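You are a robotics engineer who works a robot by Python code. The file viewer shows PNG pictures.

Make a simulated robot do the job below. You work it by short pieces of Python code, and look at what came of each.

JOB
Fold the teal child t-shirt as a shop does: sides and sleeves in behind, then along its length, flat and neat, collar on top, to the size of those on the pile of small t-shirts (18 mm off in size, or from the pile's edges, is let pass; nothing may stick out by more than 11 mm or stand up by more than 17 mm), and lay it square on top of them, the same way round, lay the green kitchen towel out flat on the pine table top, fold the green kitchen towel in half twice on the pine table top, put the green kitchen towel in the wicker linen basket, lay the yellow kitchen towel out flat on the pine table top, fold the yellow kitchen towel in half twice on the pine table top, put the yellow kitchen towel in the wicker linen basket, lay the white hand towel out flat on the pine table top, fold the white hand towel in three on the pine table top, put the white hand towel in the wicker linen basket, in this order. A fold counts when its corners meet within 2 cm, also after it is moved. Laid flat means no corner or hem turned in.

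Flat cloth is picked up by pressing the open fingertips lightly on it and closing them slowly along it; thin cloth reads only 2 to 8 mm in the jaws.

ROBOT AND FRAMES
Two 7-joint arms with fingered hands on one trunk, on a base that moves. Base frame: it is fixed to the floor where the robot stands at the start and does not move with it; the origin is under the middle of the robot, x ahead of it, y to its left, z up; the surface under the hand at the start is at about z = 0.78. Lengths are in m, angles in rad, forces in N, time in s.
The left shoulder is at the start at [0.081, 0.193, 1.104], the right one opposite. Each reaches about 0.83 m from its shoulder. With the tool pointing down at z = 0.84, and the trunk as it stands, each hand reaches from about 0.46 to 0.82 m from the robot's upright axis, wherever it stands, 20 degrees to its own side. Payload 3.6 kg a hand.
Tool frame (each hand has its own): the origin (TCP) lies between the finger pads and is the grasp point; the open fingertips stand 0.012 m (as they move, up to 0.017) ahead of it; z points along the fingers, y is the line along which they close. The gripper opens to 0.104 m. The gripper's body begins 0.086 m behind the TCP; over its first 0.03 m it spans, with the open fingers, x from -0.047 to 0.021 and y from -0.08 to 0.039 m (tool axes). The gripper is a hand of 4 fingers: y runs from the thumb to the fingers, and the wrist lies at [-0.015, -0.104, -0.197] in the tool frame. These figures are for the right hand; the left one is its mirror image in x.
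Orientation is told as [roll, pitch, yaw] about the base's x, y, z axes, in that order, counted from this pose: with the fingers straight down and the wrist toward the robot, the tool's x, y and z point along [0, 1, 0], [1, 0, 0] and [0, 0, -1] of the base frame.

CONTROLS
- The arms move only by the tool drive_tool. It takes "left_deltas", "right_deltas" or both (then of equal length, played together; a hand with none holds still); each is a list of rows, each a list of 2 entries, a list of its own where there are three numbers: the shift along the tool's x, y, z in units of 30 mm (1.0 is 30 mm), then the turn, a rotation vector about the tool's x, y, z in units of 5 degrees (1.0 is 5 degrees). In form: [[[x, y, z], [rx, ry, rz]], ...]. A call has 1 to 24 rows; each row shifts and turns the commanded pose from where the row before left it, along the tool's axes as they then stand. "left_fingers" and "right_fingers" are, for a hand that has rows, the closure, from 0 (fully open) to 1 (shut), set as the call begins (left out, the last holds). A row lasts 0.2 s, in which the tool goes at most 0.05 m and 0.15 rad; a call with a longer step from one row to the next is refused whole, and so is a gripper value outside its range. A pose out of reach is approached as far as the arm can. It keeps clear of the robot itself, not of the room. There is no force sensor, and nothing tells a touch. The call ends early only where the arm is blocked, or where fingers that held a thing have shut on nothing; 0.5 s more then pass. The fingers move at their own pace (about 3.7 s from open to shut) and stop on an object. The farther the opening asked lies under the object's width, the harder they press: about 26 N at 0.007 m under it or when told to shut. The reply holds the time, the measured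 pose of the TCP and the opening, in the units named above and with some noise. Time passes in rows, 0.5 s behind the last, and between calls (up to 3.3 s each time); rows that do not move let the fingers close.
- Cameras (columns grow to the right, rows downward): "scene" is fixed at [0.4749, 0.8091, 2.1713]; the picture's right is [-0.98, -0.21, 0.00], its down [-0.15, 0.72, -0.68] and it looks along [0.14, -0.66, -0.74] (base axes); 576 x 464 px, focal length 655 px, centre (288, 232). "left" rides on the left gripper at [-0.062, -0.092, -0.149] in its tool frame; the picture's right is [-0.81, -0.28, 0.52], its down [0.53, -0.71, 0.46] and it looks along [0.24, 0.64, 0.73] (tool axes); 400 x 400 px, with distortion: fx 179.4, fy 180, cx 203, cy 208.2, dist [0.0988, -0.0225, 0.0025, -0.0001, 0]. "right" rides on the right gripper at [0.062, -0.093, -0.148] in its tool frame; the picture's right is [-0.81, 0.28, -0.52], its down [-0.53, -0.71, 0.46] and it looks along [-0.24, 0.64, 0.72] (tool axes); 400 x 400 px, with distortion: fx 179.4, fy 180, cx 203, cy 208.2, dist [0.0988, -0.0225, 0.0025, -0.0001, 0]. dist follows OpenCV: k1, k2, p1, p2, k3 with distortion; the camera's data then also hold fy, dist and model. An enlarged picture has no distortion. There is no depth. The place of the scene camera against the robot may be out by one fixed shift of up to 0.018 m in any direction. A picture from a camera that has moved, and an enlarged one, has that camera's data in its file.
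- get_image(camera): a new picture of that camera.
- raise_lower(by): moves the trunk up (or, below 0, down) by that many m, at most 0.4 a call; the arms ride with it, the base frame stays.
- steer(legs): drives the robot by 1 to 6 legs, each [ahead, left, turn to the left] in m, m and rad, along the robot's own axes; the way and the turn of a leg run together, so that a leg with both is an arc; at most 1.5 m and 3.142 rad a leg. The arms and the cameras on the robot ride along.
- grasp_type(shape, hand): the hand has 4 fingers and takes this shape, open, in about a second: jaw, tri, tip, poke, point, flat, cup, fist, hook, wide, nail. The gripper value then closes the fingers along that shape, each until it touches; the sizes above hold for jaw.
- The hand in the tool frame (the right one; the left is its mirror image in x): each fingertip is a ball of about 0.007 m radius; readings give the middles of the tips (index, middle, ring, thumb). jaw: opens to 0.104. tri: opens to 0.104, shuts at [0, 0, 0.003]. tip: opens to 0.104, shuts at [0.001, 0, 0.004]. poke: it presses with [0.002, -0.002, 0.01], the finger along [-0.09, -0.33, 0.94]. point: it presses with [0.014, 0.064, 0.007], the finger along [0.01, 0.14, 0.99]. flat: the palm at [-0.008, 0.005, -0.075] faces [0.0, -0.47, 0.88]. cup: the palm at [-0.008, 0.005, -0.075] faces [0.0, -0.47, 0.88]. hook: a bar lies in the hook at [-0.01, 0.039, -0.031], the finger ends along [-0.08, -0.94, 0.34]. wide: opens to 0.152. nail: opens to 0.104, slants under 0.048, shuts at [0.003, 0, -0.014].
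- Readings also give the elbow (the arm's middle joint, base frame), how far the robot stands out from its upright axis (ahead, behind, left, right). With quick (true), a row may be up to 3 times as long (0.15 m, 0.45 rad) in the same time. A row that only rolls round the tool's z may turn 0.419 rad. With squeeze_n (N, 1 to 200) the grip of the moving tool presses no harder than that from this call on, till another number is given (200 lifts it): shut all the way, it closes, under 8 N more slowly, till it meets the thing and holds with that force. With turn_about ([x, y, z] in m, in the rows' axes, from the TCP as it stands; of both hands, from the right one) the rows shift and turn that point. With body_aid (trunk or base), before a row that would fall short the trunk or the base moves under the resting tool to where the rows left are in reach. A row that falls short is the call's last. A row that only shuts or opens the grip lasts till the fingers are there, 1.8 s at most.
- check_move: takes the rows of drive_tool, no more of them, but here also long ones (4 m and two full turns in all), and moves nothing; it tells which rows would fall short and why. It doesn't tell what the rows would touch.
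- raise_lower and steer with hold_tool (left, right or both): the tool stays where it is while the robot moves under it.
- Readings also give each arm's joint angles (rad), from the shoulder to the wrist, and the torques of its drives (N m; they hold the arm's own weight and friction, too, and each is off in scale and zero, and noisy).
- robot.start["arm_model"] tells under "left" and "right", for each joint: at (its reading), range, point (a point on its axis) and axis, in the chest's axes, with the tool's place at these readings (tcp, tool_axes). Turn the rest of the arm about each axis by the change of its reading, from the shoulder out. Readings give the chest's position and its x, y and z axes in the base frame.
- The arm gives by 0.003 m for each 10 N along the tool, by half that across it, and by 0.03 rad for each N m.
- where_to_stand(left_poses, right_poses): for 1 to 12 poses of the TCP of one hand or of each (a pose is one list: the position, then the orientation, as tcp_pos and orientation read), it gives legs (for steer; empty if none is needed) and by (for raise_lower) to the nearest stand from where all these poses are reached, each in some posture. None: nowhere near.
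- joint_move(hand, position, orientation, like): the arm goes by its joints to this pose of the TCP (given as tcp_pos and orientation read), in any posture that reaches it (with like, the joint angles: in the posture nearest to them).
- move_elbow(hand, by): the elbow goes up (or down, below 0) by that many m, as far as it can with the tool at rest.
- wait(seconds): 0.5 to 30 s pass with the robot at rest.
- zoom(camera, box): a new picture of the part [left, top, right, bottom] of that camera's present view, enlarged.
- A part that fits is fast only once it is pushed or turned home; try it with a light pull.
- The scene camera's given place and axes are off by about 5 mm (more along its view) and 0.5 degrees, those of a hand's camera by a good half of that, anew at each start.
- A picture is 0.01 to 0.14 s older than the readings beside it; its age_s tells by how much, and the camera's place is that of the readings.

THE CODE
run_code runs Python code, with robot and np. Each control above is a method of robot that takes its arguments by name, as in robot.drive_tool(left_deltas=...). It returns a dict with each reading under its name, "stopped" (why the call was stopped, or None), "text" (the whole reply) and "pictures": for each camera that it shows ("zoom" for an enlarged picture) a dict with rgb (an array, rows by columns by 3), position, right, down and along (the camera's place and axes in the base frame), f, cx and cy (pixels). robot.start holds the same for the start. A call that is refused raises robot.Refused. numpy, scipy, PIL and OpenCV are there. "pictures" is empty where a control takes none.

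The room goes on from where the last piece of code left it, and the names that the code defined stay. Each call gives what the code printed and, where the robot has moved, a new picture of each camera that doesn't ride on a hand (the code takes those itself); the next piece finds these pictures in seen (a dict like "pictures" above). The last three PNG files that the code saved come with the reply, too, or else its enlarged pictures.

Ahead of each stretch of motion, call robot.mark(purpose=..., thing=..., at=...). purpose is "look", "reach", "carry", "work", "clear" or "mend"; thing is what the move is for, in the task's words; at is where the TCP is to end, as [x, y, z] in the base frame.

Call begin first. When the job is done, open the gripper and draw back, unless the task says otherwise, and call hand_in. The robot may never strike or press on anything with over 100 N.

Request:
begin()

```text
The code runs in /workdir/runs/start0.
time_s: 0.0
left_tcp_pos: [0.5457, 0.046, 0.9808]
left_orientation: [0.0, 0.0, 0.0]
left_grip_width: 0.1037
left_shape: jaw
left_fingertips: [[-0.0069, 0.0575, 0.0026], [0.011, 0.0587, 0.0042], [0.0269, 0.0604, 0.0005], [0.0002, -0.0591, 0.0026]]
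left_joint angles: [2.086, 0.538, -1.269, 1.927, 0.99, -1.684, 1.265]
left_joint torques: [15.55, -0.02, 6.22, 0.37, -0.36, 0.27, 0.08]
left_elbow: [0.363, 0.328, 1.099]
right_tcp_pos: [0.3375, -0.3624, 1.4085]
right_orientation: [0.0, -0.002, -0.002]
right_grip_width: 0.1037
right_shape: jaw
right_fingertips: [[0.0067, 0.0579, 0.0026], [-0.0114, 0.0586, 0.005], [-0.0271, 0.0592, 0.0006], [0.0002, -0.0595, 0.0025]]
right_joint angles: [0.576, 2.4, 0.909, 0.995, -1.047, 1.955, -3.011]
right_joint torques: [3.46, 8.34, 2.27, -0.78, -0.04, -0.7, 0.12]
right_elbow: [0.097, -0.3859, 1.35]
trunk travel left (down, up): [-0.336, 0.2]
robot x, y, heading: [0.0011, -0.0022, -0.001]
stands out: [0.62, 0.28, 0.4, 0.46]
chest position: [0.0642, -0.0, 1.1152]
chest axes: [[0.8444, 0.0, -0.5357], [0.0, 1.0, 0.0], [0.5357, 0.0, 0.8444]]
at 0 s; pictures: scene
```

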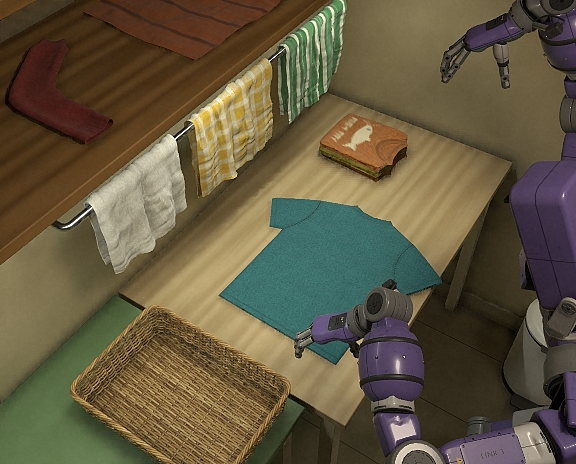

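```python
import numpy as np, cv2, json
from PIL import Image
print({k:(v if k not in('pictures','text') else '...') for k,v in robot.start.items()})
p=robot.start['pictures']['scene']
print({k:v for k,v in p.items() if k!='rgb'})
Image.fromarray(p['rgb']).resize((1728,1392),Image.LANCZOS).save('s0.png')
l=robot.get_image(camera='left'); r=robot.get_image(camera='right')
Image.fromarray(np.hstack([l['pictures']['left']['rgb'],r['pictures']['right']['rgb']])).resize((1600,800),Image.LANCZOS).save('h0.png')
print({k:v for k,v in l['pictures']['left'].items() if k!='rgb'})
print({k:v for k,v in r['pictures']['right'].items() if k!='rgb'})
```

```text
{'stopped': None, 'text': '...', 'time_s': 0.0, 'left_tcp_pos': [0.5457, 0.046, 0.9808], 'left_orientation': [0.0, 0.0, 0.0], 'left_grip_width': 0.1037, 'left_shape': 'jaw', 'left_fingertips': [[-0.0069, 0.0575, 0.0026], [0.011, 0.0587, 0.0042], [0.0269, 0.0604, 0.0005], [0.0002, -0.0591, 0.0026]], 'left_joint angles': [2.086, 0.538, -1.269, 1.927, 0.99, -1.684, 1.265], 'left_joint torques': [15.55, -0.02, 6.22, 0.37, -0.36, 0.27, 0.08], 'left_elbow': [0.363, 0.328, 1.099], 'right_tcp_pos': [0.3375, -0.3624, 1.4085], 'right_orientation': [0.0, -0.002, -0.002], 'right_grip_width': 0.1037, 'right_shape': 'jaw', 'right_fingertips': [[0.0067, 0.0579, 0.0026], [-0.0114, 0.0586, 0.005], [-0.0271, 0.0592, 0.0006], [0.0002, -0.0595, 0.0025]], 'right_joint angles': [0.576, 2.4, 0.909, 0.995, -1.047, 1.955, -3.011], 'right_joint torques': [3.46, 8.34, 2.27, -0.78, -0.04, -0.7, 0.12], 'right_elbow': [0.097, -0.3859, 1.35], 'trunk travel left (down, up)': [-0.336, 0.2], 'robot x, y, heading': [0.0011, -0.0022, -0.001], 'stands out': [0.62, 0.28, 0.4, 0.46], 'chest position': [0.0642, -0.0, 1.1152], 'chest axes': [[0.8444, 0.0, -0.5357], [0.0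, 1.0, 0.0], [0.5357, 0.0, 0.8444]], 'pictures': '...', 'arm_model': {'left': {'at': [2.08549, 0.53704, -1.26938, 1.92772, 0.98943, -1.68354, 1.26571], 'range': [[-1.15192, 2.96706], [-0.40143, 2.56563], [-2.56563, 2.56563], [0.03491, 2.51327], [-2.86234, 2.86234], [-2.00713, 2.00713], [-3.00197, 3.00197]], 'point': [[0.02, 0.1246, 0.0], [0.02, 0.1926, 0.0], [0.09, 0.2405, 0.0396], [0.2615, 0.3283, 0.1465], [0.2848, 0.2466, 0.1926], [0.2848, 0.061, 0.2552], [0.3363, 0.061, 0.2358]], 'axis': [[0.0, -1.0, 0.0], [-0.4923, 0.0, 0.8704], [-0.7479, -0.5116, -0.423], [0.6023, -0.2551, -0.7564], [-0.0002, 0.9475, -0.3197], [-0.3364, -0.3011, -0.8923], [-0.9357, 0.0001, 0.3528]], 'slides': [False, False, False, False, False, False, False], 'tcp': [0.4786, 0.046, 0.1445], 'tool_axes': [[-0.0002, 1.0, -0.0007], [0.8448, 0.0005, 0.535], [0.535, -0.0005, -0.8448]]}, 'right': {'at': [0.57544, 2.4, 0.90949, 0.99571, -1.04807, 1.95529, -3.00999], 'range': [[-1.15192, 2.96706], [-0.40143, 2.56563], [-2.56563, 2.56563], [0.03491, 2.51327], [-2.86234, 2.86234], [-2.00713, 2.00713], [-3.00197, 3.00197]], 'point': [[0.02, -0.1246, 0.0], [0.02, -0.1926, 0.0], [-0.0176, -0.2558, 0.0579], [-0.0986, -0.3864, 0.2158], [-0.1147, -0.401, 0.31], [-0.1205, -0.3774, 0.5043], [-0.0689, -0.3774, 0.485]], 'axis': [[0.0, -1.0, 0.0], [-0.839, 0.0, -0.5442], [-0.4012, -0.6755, 0.6186], [-0.8879, 0.4528, -0.0814], [-0.0293, 0.1208, 0.9922], [-0.0455, 0.9915, -0.1221], [0.9367, -0.0001, -0.3502]], 'slides': [False, False, False, False, False, False, False], 'tcp': [0.0736, -0.3624, 0.3941], 'tool_axes': [[0.0005, 1.0, 0.0009], [0.8434, -0.0009, 0.5373], [0.5373, 0.0005, -0.8434]]}}}
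{'position': array([0.4749, 0.8091, 2.1713]), 'right': array([-0.978 , -0.2088,  0.    ]), 'down': array([-0.154 ,  0.721 , -0.6757]), 'along': array([ 0.1411, -0.6608, -0.7372]), 'f': 655.2, 'cx': 288.0, 'cy': 232.0, 'age_s': 0.106}
{'position': array([ 0.4545, -0.0161,  1.1291]), 'right': array([-0.2741, -0.8107, -0.5174]), 'down': array([-0.7137,  0.532 , -0.4556]), 'along': array([ 0.6446,  0.2444, -0.7244]), 'f': 179.4, 'cx': 203.0, 'cy': 208.2, 'fy': 180.0, 'dist': array([ 0.0988, -0.0225,  0.0025, -0.0001,  0.    ]), 'model': 'radial', 'age_s': 0.079}
{'position': array([ 0.245 , -0.2998,  1.5579]), 'right': array([ 0.2733, -0.811 ,  0.5172]), 'down': array([-0.7122, -0.532 , -0.4579]), 'along': array([ 0.6466, -0.2433, -0.723 ]), 'f': 179.4, 'cx': 203.0, 'cy': 208.2, 'fy': 180.0, 'dist': array([ 0.0988, -0.0225,  0.0025, -0.0001,  0.    ]), 'model': 'radial', 'age_s': 0.095}
at 0 s; pictures: s0.png, h0.png
```

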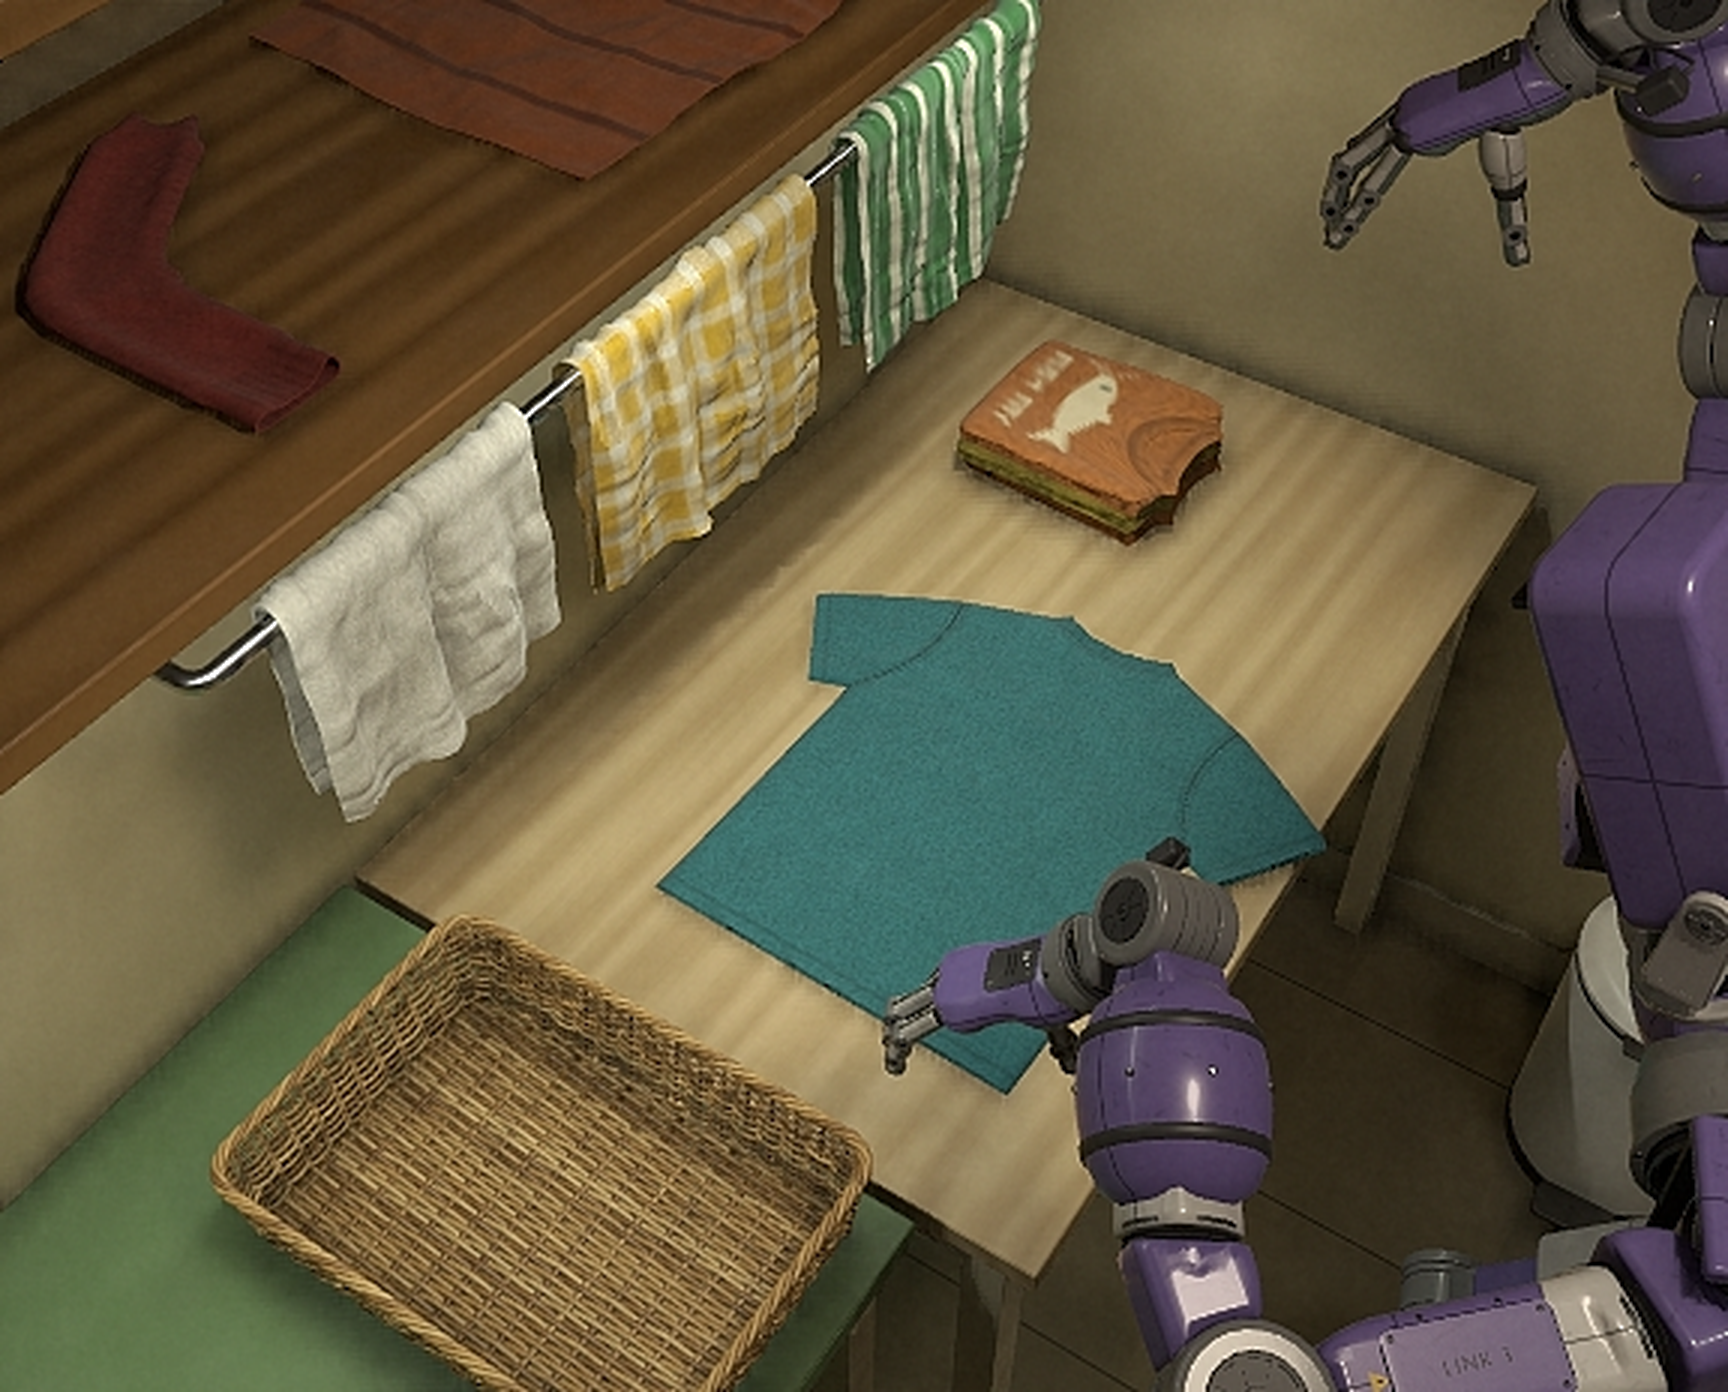

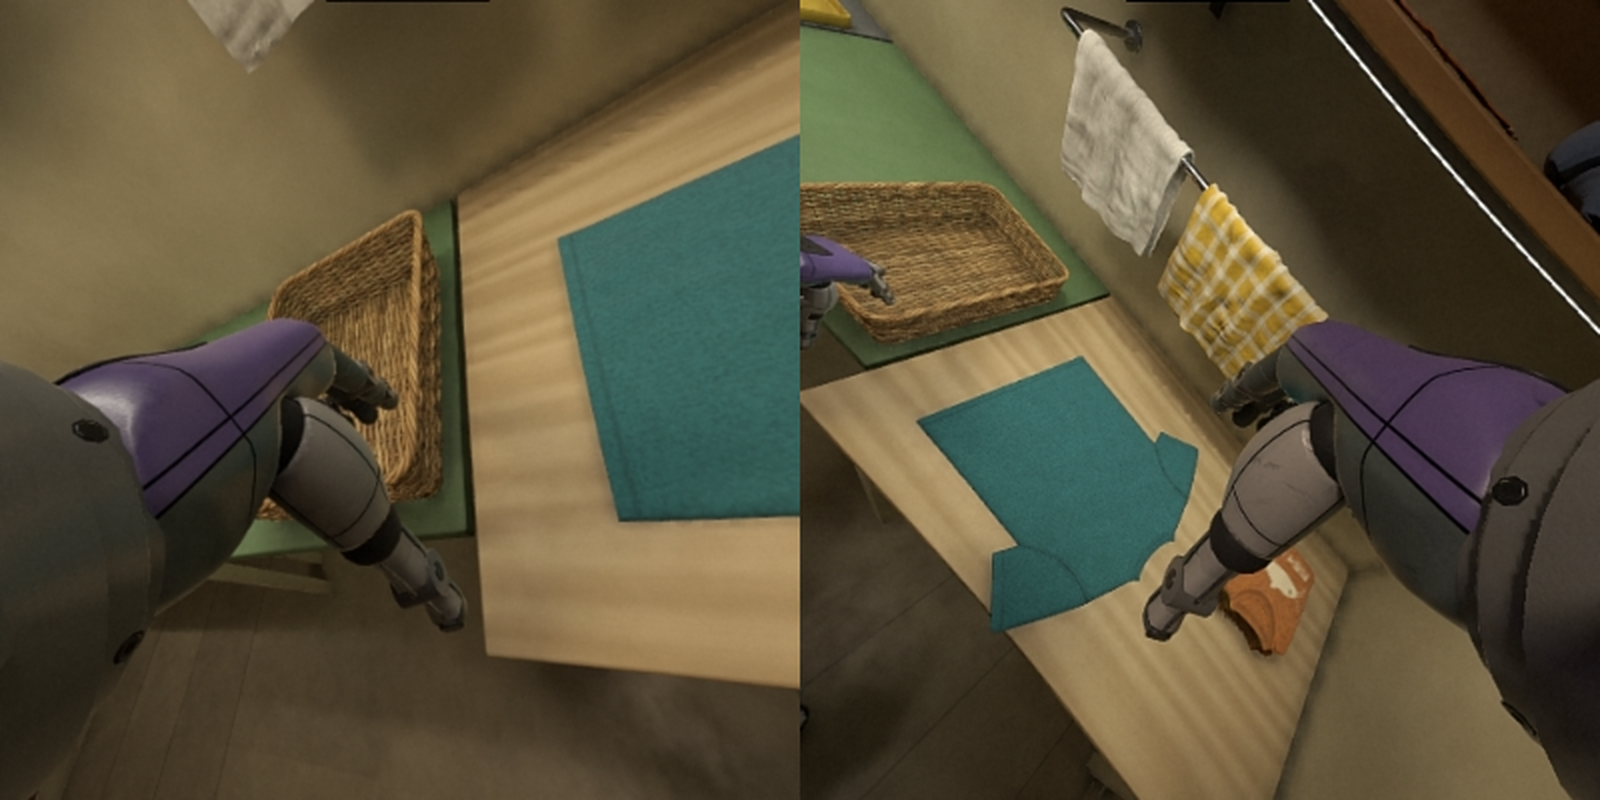

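```python
import numpy as np, cv2
from PIL import Image, ImageDraw
from scipy.spatial.transform import Rotation as Rot
def cam_R(p): 
    R=np.array([p['right'],p['down'],p['along']],float)
    U,S,Vt=np.linalg.svd(R); return U@Vt
def proj(p,X):
    X=np.atleast_2d(np.array(X,float)); Xc=(X-np.array(p['position']))@cam_R(p).T
    x=Xc[:,0]/Xc[:,2]; y=Xc[:,1]/Xc[:,2]
    if p.get('dist') is not None:
        k1,k2,p1,p2,k3=p['dist']; r2=x*x+y*y; 
        rad=1+k1*r2+k2*r2**2+k3*r2**3
        xd=x*rad+2*p1*x*y+p2*(r2+2*x*x); yd=y*rad+p1*(r2+2*y*y)+2*p2*x*y
        bad=r2>3.2
        x,y=xd,yd; x=np.where(bad,-99,x)
    x=np.where(Xc[:,2]<=0,-99,x)
    return np.stack([p['f']*x+p['cx'],p.get('fy',p['f'])*y+p['cy']],1)
def ray(p,uv):
    uv=np.atleast_2d(np.array(uv,float))
    K=np.array([[p['f'],0,p['cx']],[0,p.get('fy',p['f']),p['cy']],[0,0,1]])
    if p.get('dist') is not None:
        n=cv2.undistortPointsIter(uv.reshape(-1,1,2),K,np.array(p['dist'],float),None,None,(cv2.TERM_CRITERIA_COUNT,50,0)).reshape(-1,2)
    else: n=np.stack([(uv[:,0]-p['cx'])/p['f'],(uv[:,1]-p['cy'])/p.get('fy',p['f'])],1)
    d=np.c_[n,np.ones(len(n))]@cam_R(p); return d/np.linalg.norm(d,axis=1,keepdims=True)
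def hit(p,uv,z=0.78):
    d=ray(p,uv); o=np.array(p['position']); t=(z-o[2])/d[:,2]; return o+d*t[:,None]
def tri(obs):
    A=np.zeros((3,3));b=np.zeros(3)
    for p,uv in obs:
        d=ray(p,uv)[0];M=np.eye(3)-np.outer(d,d);A+=M;b+=M@np.array(p['position'])
    X=np.linalg.solve(A,b); return X,[np.round(proj(p,X)[0]-np.array(uv),1) for p,uv in obs]
def ortho(p,xr=(0.25,1.05),yr=(-0.95,0.35),z=0.78,res=0.001,grid=0.05):
    # picture: up=+x, left=+y
    xs=np.arange(xr[1],xr[0],-res); ys=np.arange(yr[1],yr[0],-res)
    Y,X=np.meshgrid(ys,xs); P=np.stack([X.ravel(),Y.ravel(),np.full(X.size,z)],1)
    uv=proj(p,P).astype(np.float32)
    im=cv2.remap(np.ascontiguousarray(p['rgb']),uv[:,0].reshape(X.shape)-0.5,uv[:,1].reshape(X.shape)-0.5,cv2.INTER_CUBIC)
    im=np.ascontiguousarray(im)
    if grid:
        ov=im.copy()
        for x in np.arange(np.ceil(xr[0]/grid)*grid,xr[1],grid):
            r=int(round((xr[1]-x)/res)); cv2.line(ov,(0,r),(im.shape[1],r),(255,255,255),1); cv2.putText(im,'%.2f'%x,(2,r-2),0,0.45,(255,255,0),1); cv2.putText(ov,'%.2f'%x,(2,r-2),0,0.45,(255,255,0),1)
        for y in np.arange(np.ceil(yr[0]/grid)*grid,yr[1],grid):
            c=int(round((yr[1]-y)/res)); cv2.line(ov,(c,0),(c,im.shape[0]),(255,255,255),1); cv2.putText(im,'%.2f'%y,(c+2,12),0,0.4,(255,255,0),1); cv2.putText(ov,'%.2f'%y,(c+2,12),0,0.4,(255,255,0),1)
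        im=cv2.addWeighted(im,0.75,ov,0.25,0)
    return im
def save(im,name,scale=1):
    I=Image.fromarray(im)
    if scale!=1: I=I.resize((int(I.width*scale),int(I.height*scale)),Image.LANCZOS)
    I.save(name)
def zoom(cam,box): return robot.zoom(camera=cam,box=[int(b) for b in box])['pictures']['zoom']
def img(cam): return robot.get_image(camera=cam)['pictures'][cam]
S0=robot.start['pictures']['scene']; L0=l['pictures']['left']; R0=r['pictures']['right']
zp=zoom('scene',[310,100,415,190]); print(zp['rgb'].shape,{k:v for k,v in zp.items() if k!='rgb'})
zs=zoom('scene',[210,180,450,375]); print(zs['rgb'].shape)
save(zp['rgb'],'zp.png',2); save(zs['rgb'],'zs.png',2)
save(ortho(S0),'o.png')
```

```text
(464, 576, 3) {'position': array([0.4749, 0.8091, 2.1713]), 'right': array([-0.978 , -0.2088,  0.    ]), 'down': array([-0.154 ,  0.721 , -0.6757]), 'along': array([ 0.1411, -0.6608, -0.7372]), 'f': 3377.8, 'cx': -96.1, 'cy': 680.5, 'age_s': 0.106}
(464, 576, 3)
at 0 s; pictures: zp.png, zs.png, o.png
```

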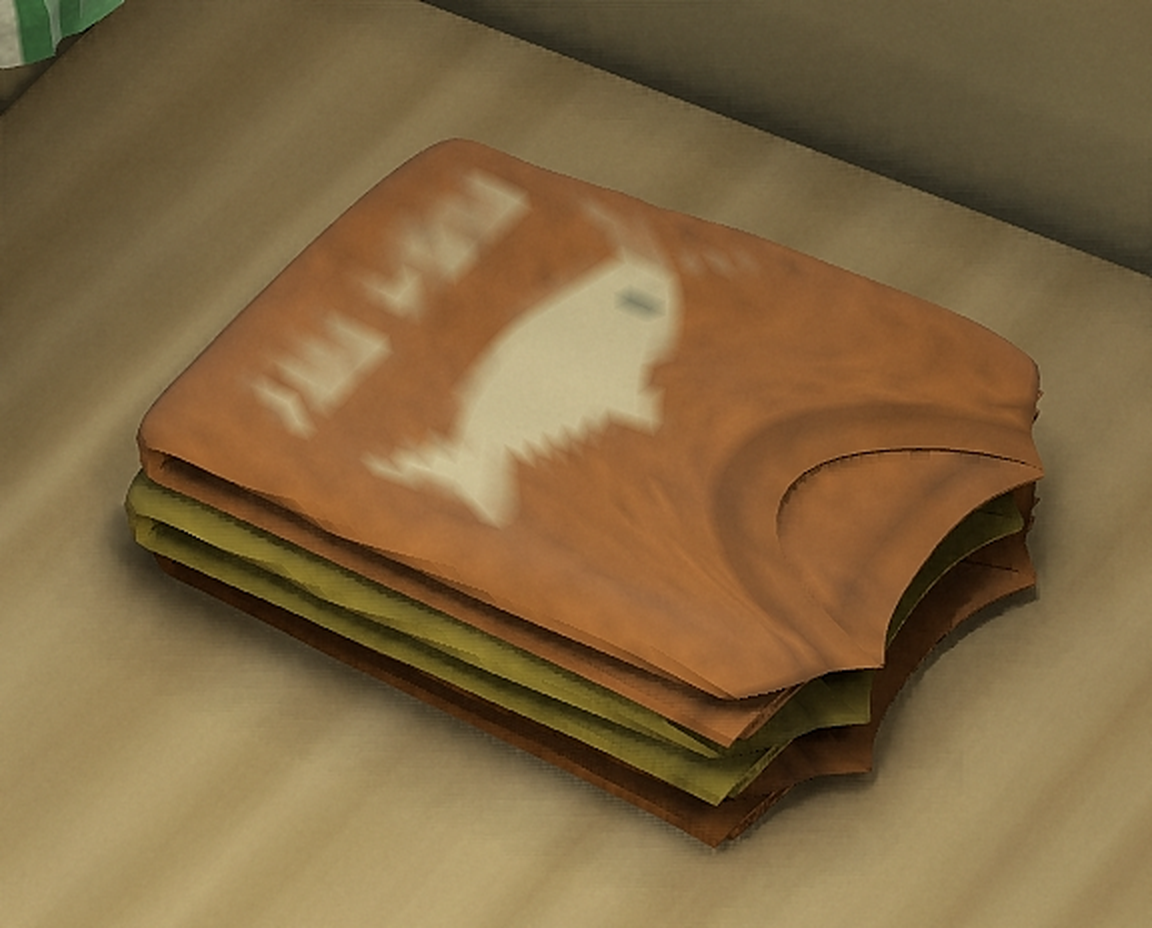

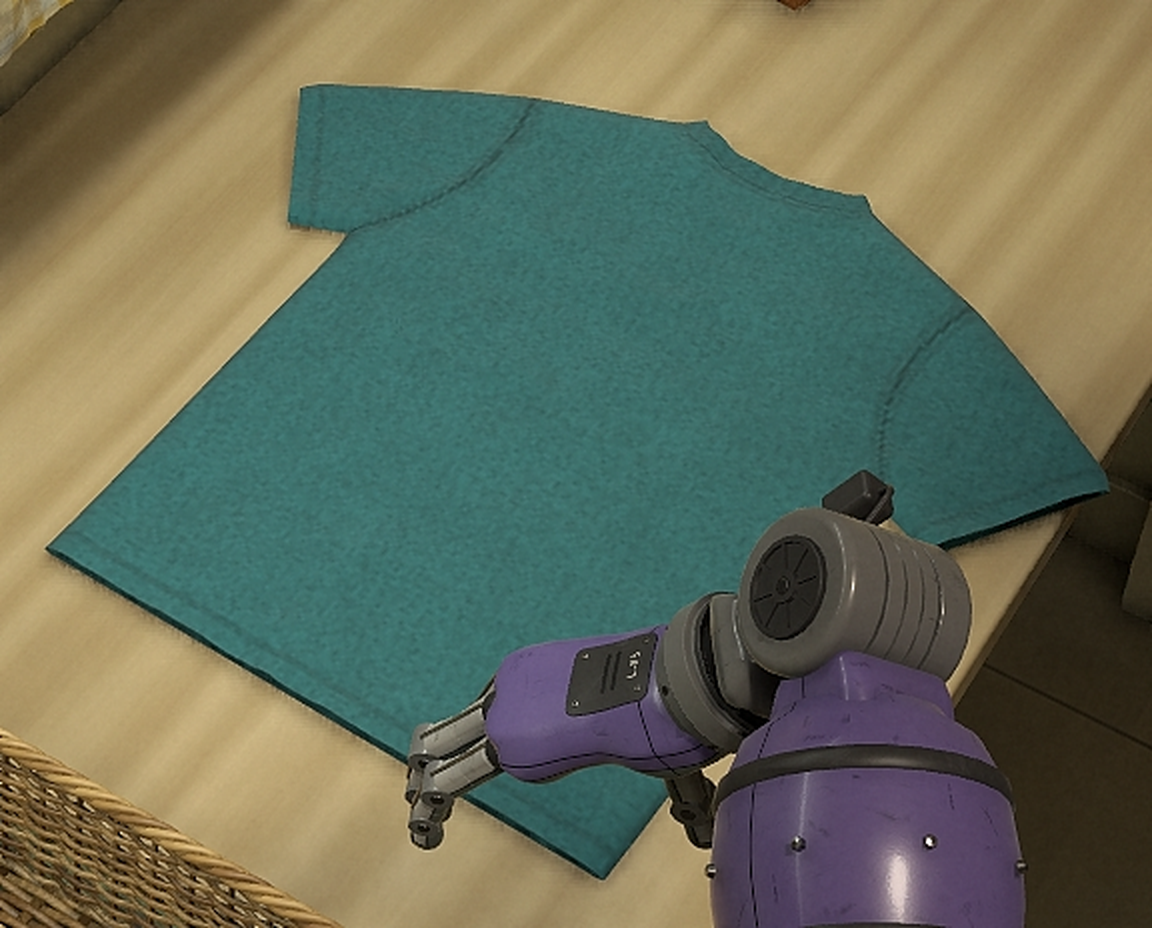

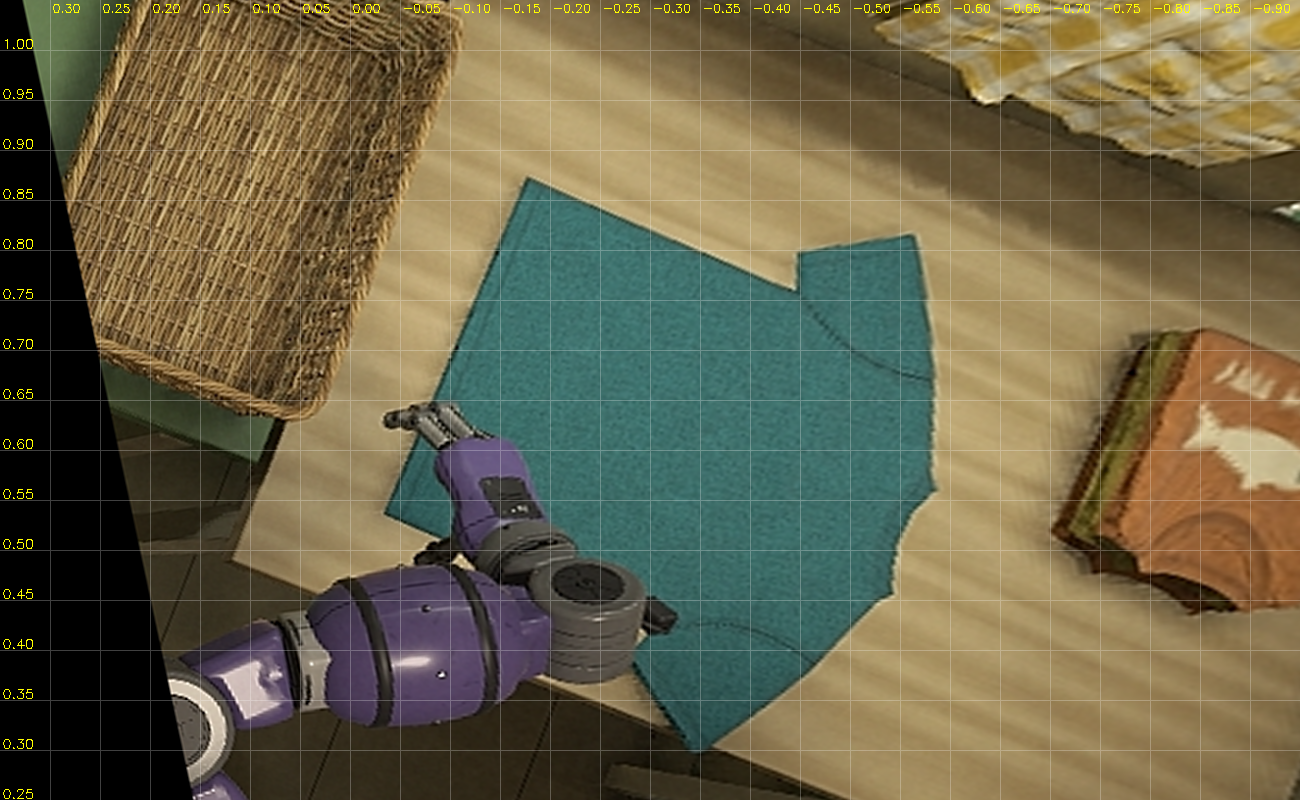

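```python
for nm,uv in dict(nearL=(1033/3,1279/3),nearR=(1536/3,487/3),farL=(356/3,877/3),farR=(985/3,279/3)).items():
    print(nm,hit(S0,uv,0.78).round(3))
zr=zoom('right',[190,250,290,350]); zr2=zoom('right',[40,160,220,340]); zr3=zoom('right',[110,0,290,200])
print(zr['rgb'].shape)
save(zr['rgb'],'a.png',2.5); save(zr2['rgb'],'b.png',2.5); save(zr3['rgb'],'c.png',2.5)
```

```text
nearL [[0.492 0.119 0.78 ]]
nearR [[ 0.105 -0.882  0.78 ]]
farL [[ 1.136 -0.131  0.78 ]]
farR [[ 0.741 -1.127  0.78 ]]
(400, 400, 3)
at 0 s; pictures: a.png, b.png, c.png
```

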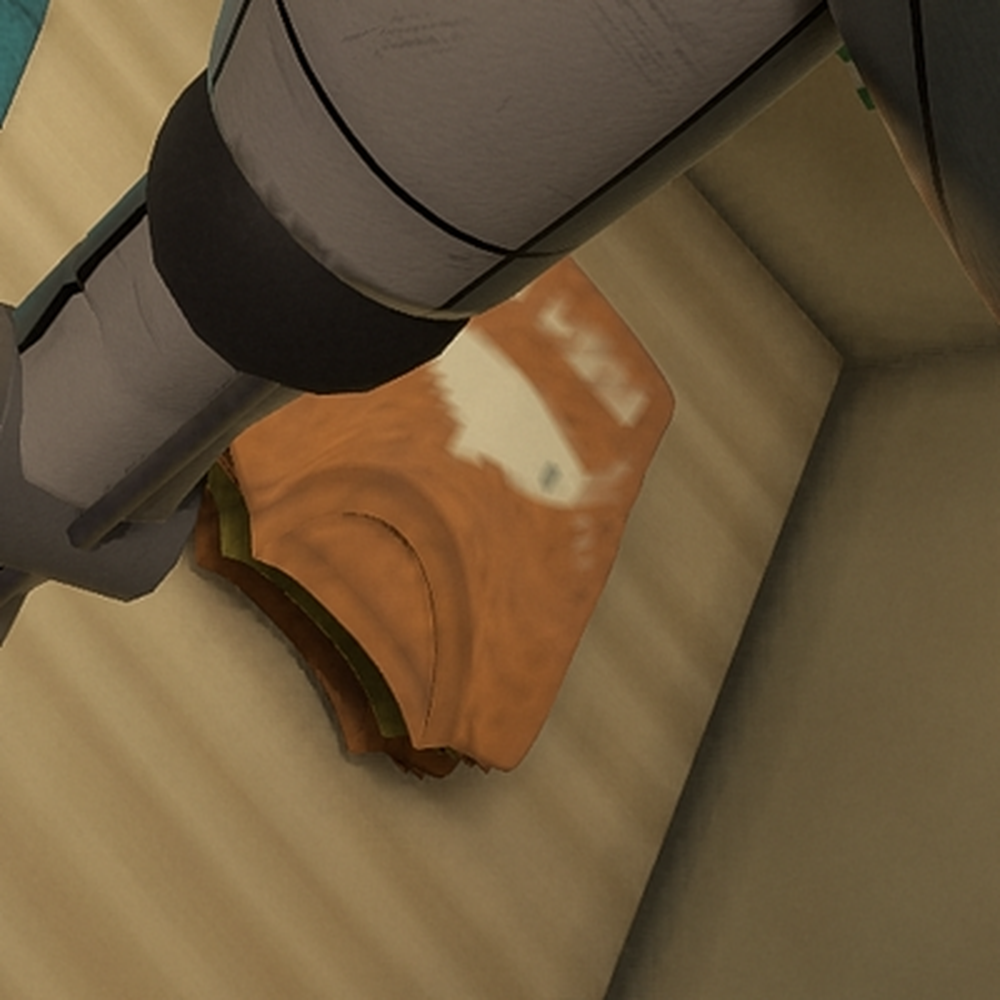

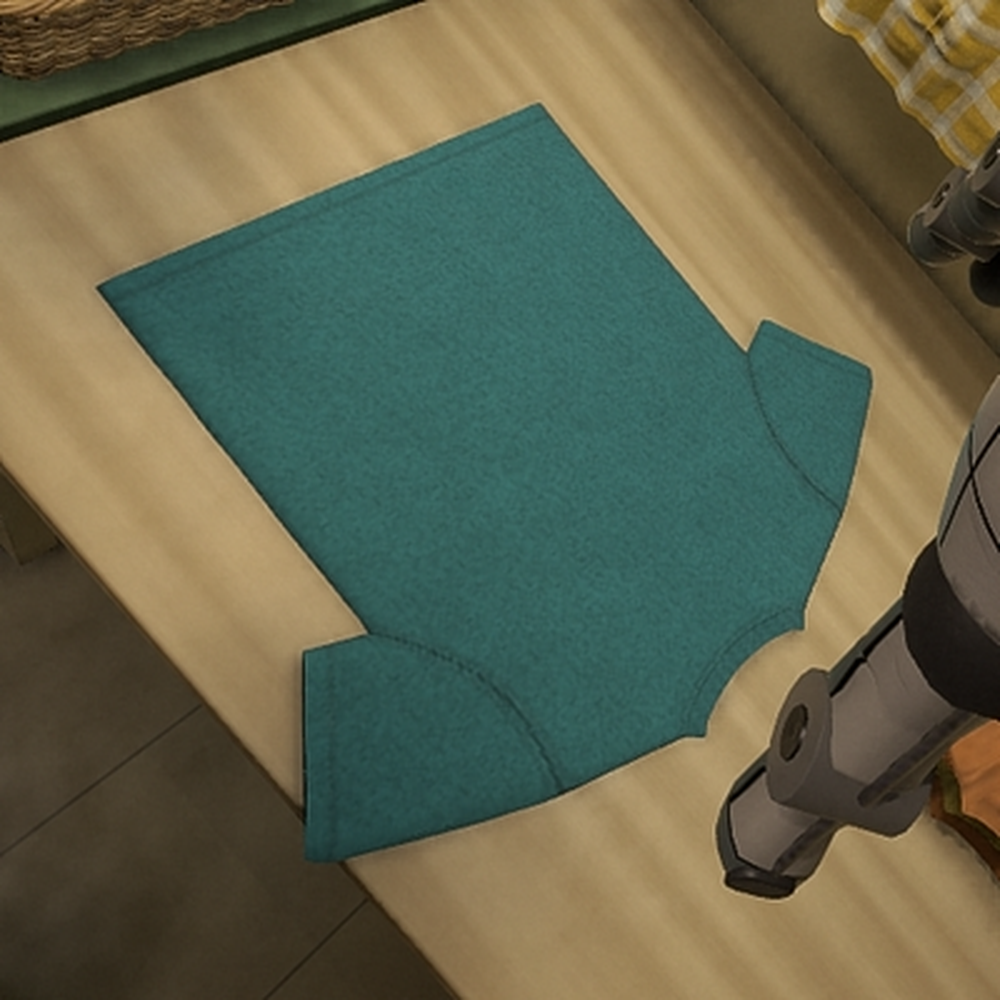

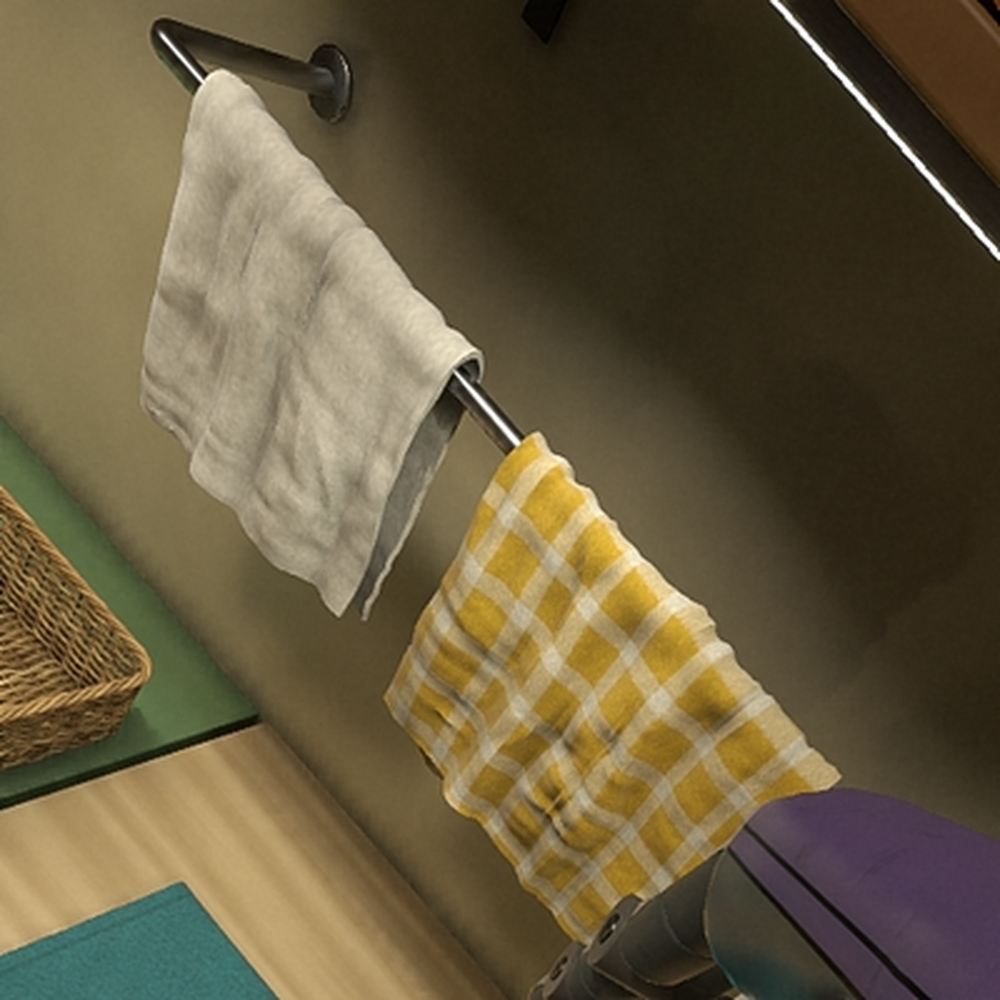

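```python
zl=zoom('left',[210,80,400,270]); zl2=zoom('left',[210,220,340,350])
save(zl['rgb'],'a.png',2.5); save(zl2['rgb'],'b.png',2.5)
sp=dict(hemF=(47,549),hemN=(604,878),pitF=(345,233),slF0=(289,222),slF1=(301,88),shF=(535,99),colF=(707,121),colN=(864,196),shN=(973,311),slN1=(1109,490))
rp=dict(hemF=(540,103),hemN=(96,288),pitF=(748,352),slF0=(765,320),slF1=(871,370),shF=(842,513),colF=(804,629),colN=(705,737),shN=(564,792),slN1=(306,861),slN0=(303,652),pitN=(368,634))
for k in sp:
    X,e=tri([(zs,np.array(sp[k])/2),(zr2,np.array(rp[k])/2.5)])
    print(k,X.round(4),e,hit(zs,np.array(sp[k])/2,0.783).round(3),hit(zr2,np.array(rp[k])/2.5,0.783).round(3))
```

```text
hemF [ 0.877  -0.1824  0.7776] [array([-2.3, -3. ]), array([-1.7,  0.9])] [[ 0.872 -0.175  0.783]] [[ 0.877 -0.185  0.783]]
hemN [ 0.5391 -0.039   0.7758] [array([-2.4, -1.6]), array([-1.8,  1. ])] [[ 0.536 -0.033  0.783]] [[ 0.539 -0.042  0.783]]
pitF [ 0.7672 -0.4568  0.772 ] [array([-1.9, -2.7]), array([-1.6,  0.9])] [[ 0.762 -0.443  0.783]] [[ 0.764 -0.457  0.783]]
slF0 [ 0.8029 -0.4564  0.7762] [array([-2.5, -3.8]), array([-2.1,  1.2])] [[ 0.797 -0.445  0.783]] [[ 0.804 -0.458  0.783]]
slF1 [ 0.8214 -0.5729  0.7743] [array([-1.8, -3.1]), array([-1.7,  0.9])] [[ 0.816 -0.559  0.783]] [[ 0.82  -0.573  0.783]]
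shF [ 0.6737 -0.5957  0.7719] [array([-1.8, -2.5]), array([-1.5,  1. ])] [[ 0.669 -0.581  0.783]] [[ 0.672 -0.594  0.783]]
colF [ 0.5641 -0.5982  0.7725] [array([-2.2, -2.5]), array([-1.7,  1.3])] [[ 0.56  -0.584  0.783]] [[ 0.564 -0.597  0.783]]
colN [ 0.459  -0.5552  0.7688] [array([-1.6, -1.3]), array([-1.1,  1. ])] [[ 0.457 -0.54   0.783]] [[ 0.458 -0.552  0.783]]
shN [ 0.3864 -0.4754  0.7676] [array([-2.8, -1.8]), array([-1.9,  1.9])] [[ 0.384 -0.459  0.783]] [[ 0.387 -0.473  0.783]]
slN1 [ 0.2983 -0.3509  0.7708] [array([-1.8, -0.8]), array([-1.2,  1.4])] [[ 0.298 -0.34   0.783]] [[ 0.3   -0.351  0.783]]
at 0 s; pictures: a.png, b.png
```

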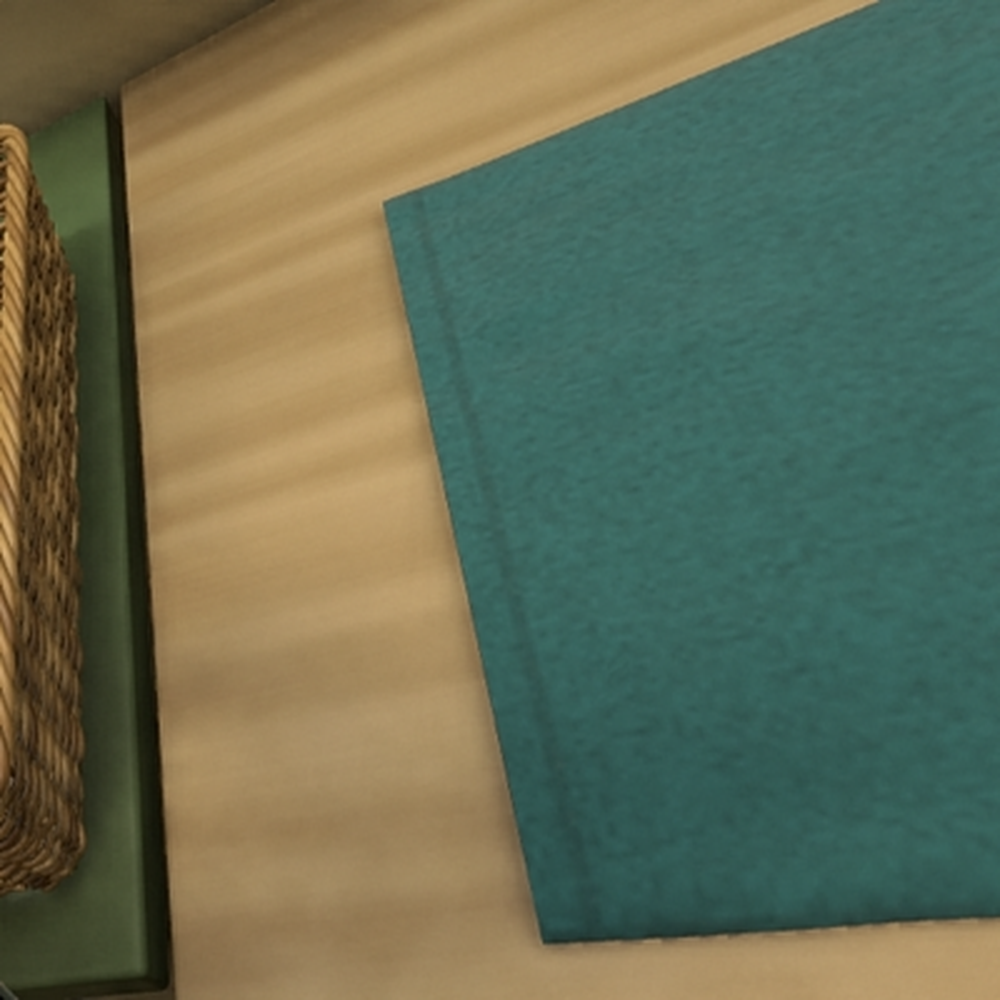

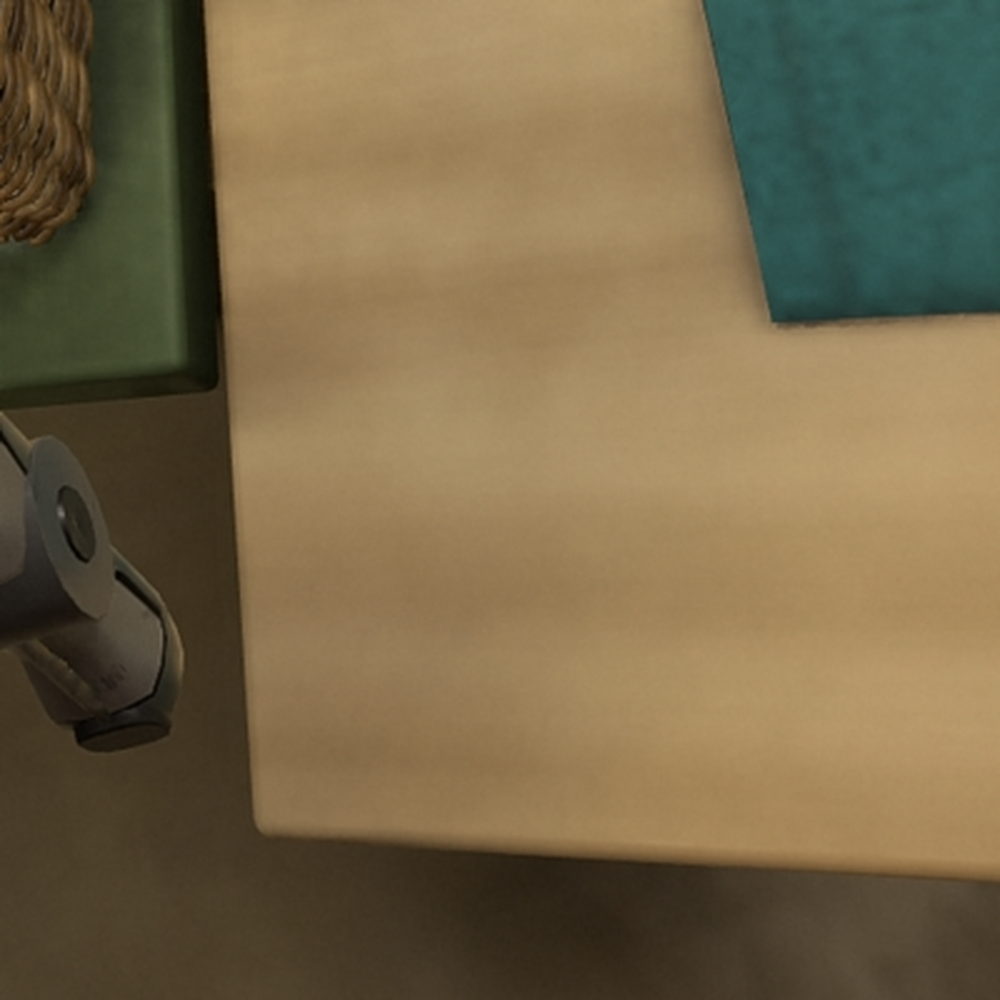

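```python
zr4=zoom('right',[0,130,170,300]); save(zr4['rgb'],'a.png',2.5)
lp=dict(hemF=(zl,(384,203)),hemN=(zl2,(772,322)),tFL=(zl,(122,85)),tNL=(zl2,(255,832)))
for k in ['hemF','hemN']:
    X,e=tri([(lp[k][0],np.array(lp[k][1])/2.5),(zr2,np.array(rp[k])/2.5)]); print(k,X.round(4),e)
for k in lp: print(k,hit(lp[k][0],np.array(lp[k][1])/2.5,0.783 if 'hem' in k else 0.78).round(4))
zt1=zoom('scene',[90,260,186,340]); zt2=zoom('scene',[290,385,386,464]); 
zt3=zoom('scene',[290,60,386,140]); zt4=zoom('scene',[460,125,556,205])
save(np.vstack([np.hstack([zt1['rgb'],zt2['rgb']]),np.hstack([zt3['rgb'],zt4['rgb']])]),'b.png')
```

```text
hemF [ 0.8826 -0.1837  0.7771] [array([0.2, 0.1]), array([ 0. , -0.1])]
hemN [ 0.5442 -0.0379  0.7701] [array([0., 0.]), array([ 0., -0.])]
hemF [[ 0.8758 -0.1809  0.783 ]]
hemN [[ 0.541  -0.0371  0.783 ]]
tFL [[ 1.1437 -0.1416  0.78  ]]
tNL [[0.4959 0.1108 0.78  ]]
at 0 s; pictures: a.png, b.png
```

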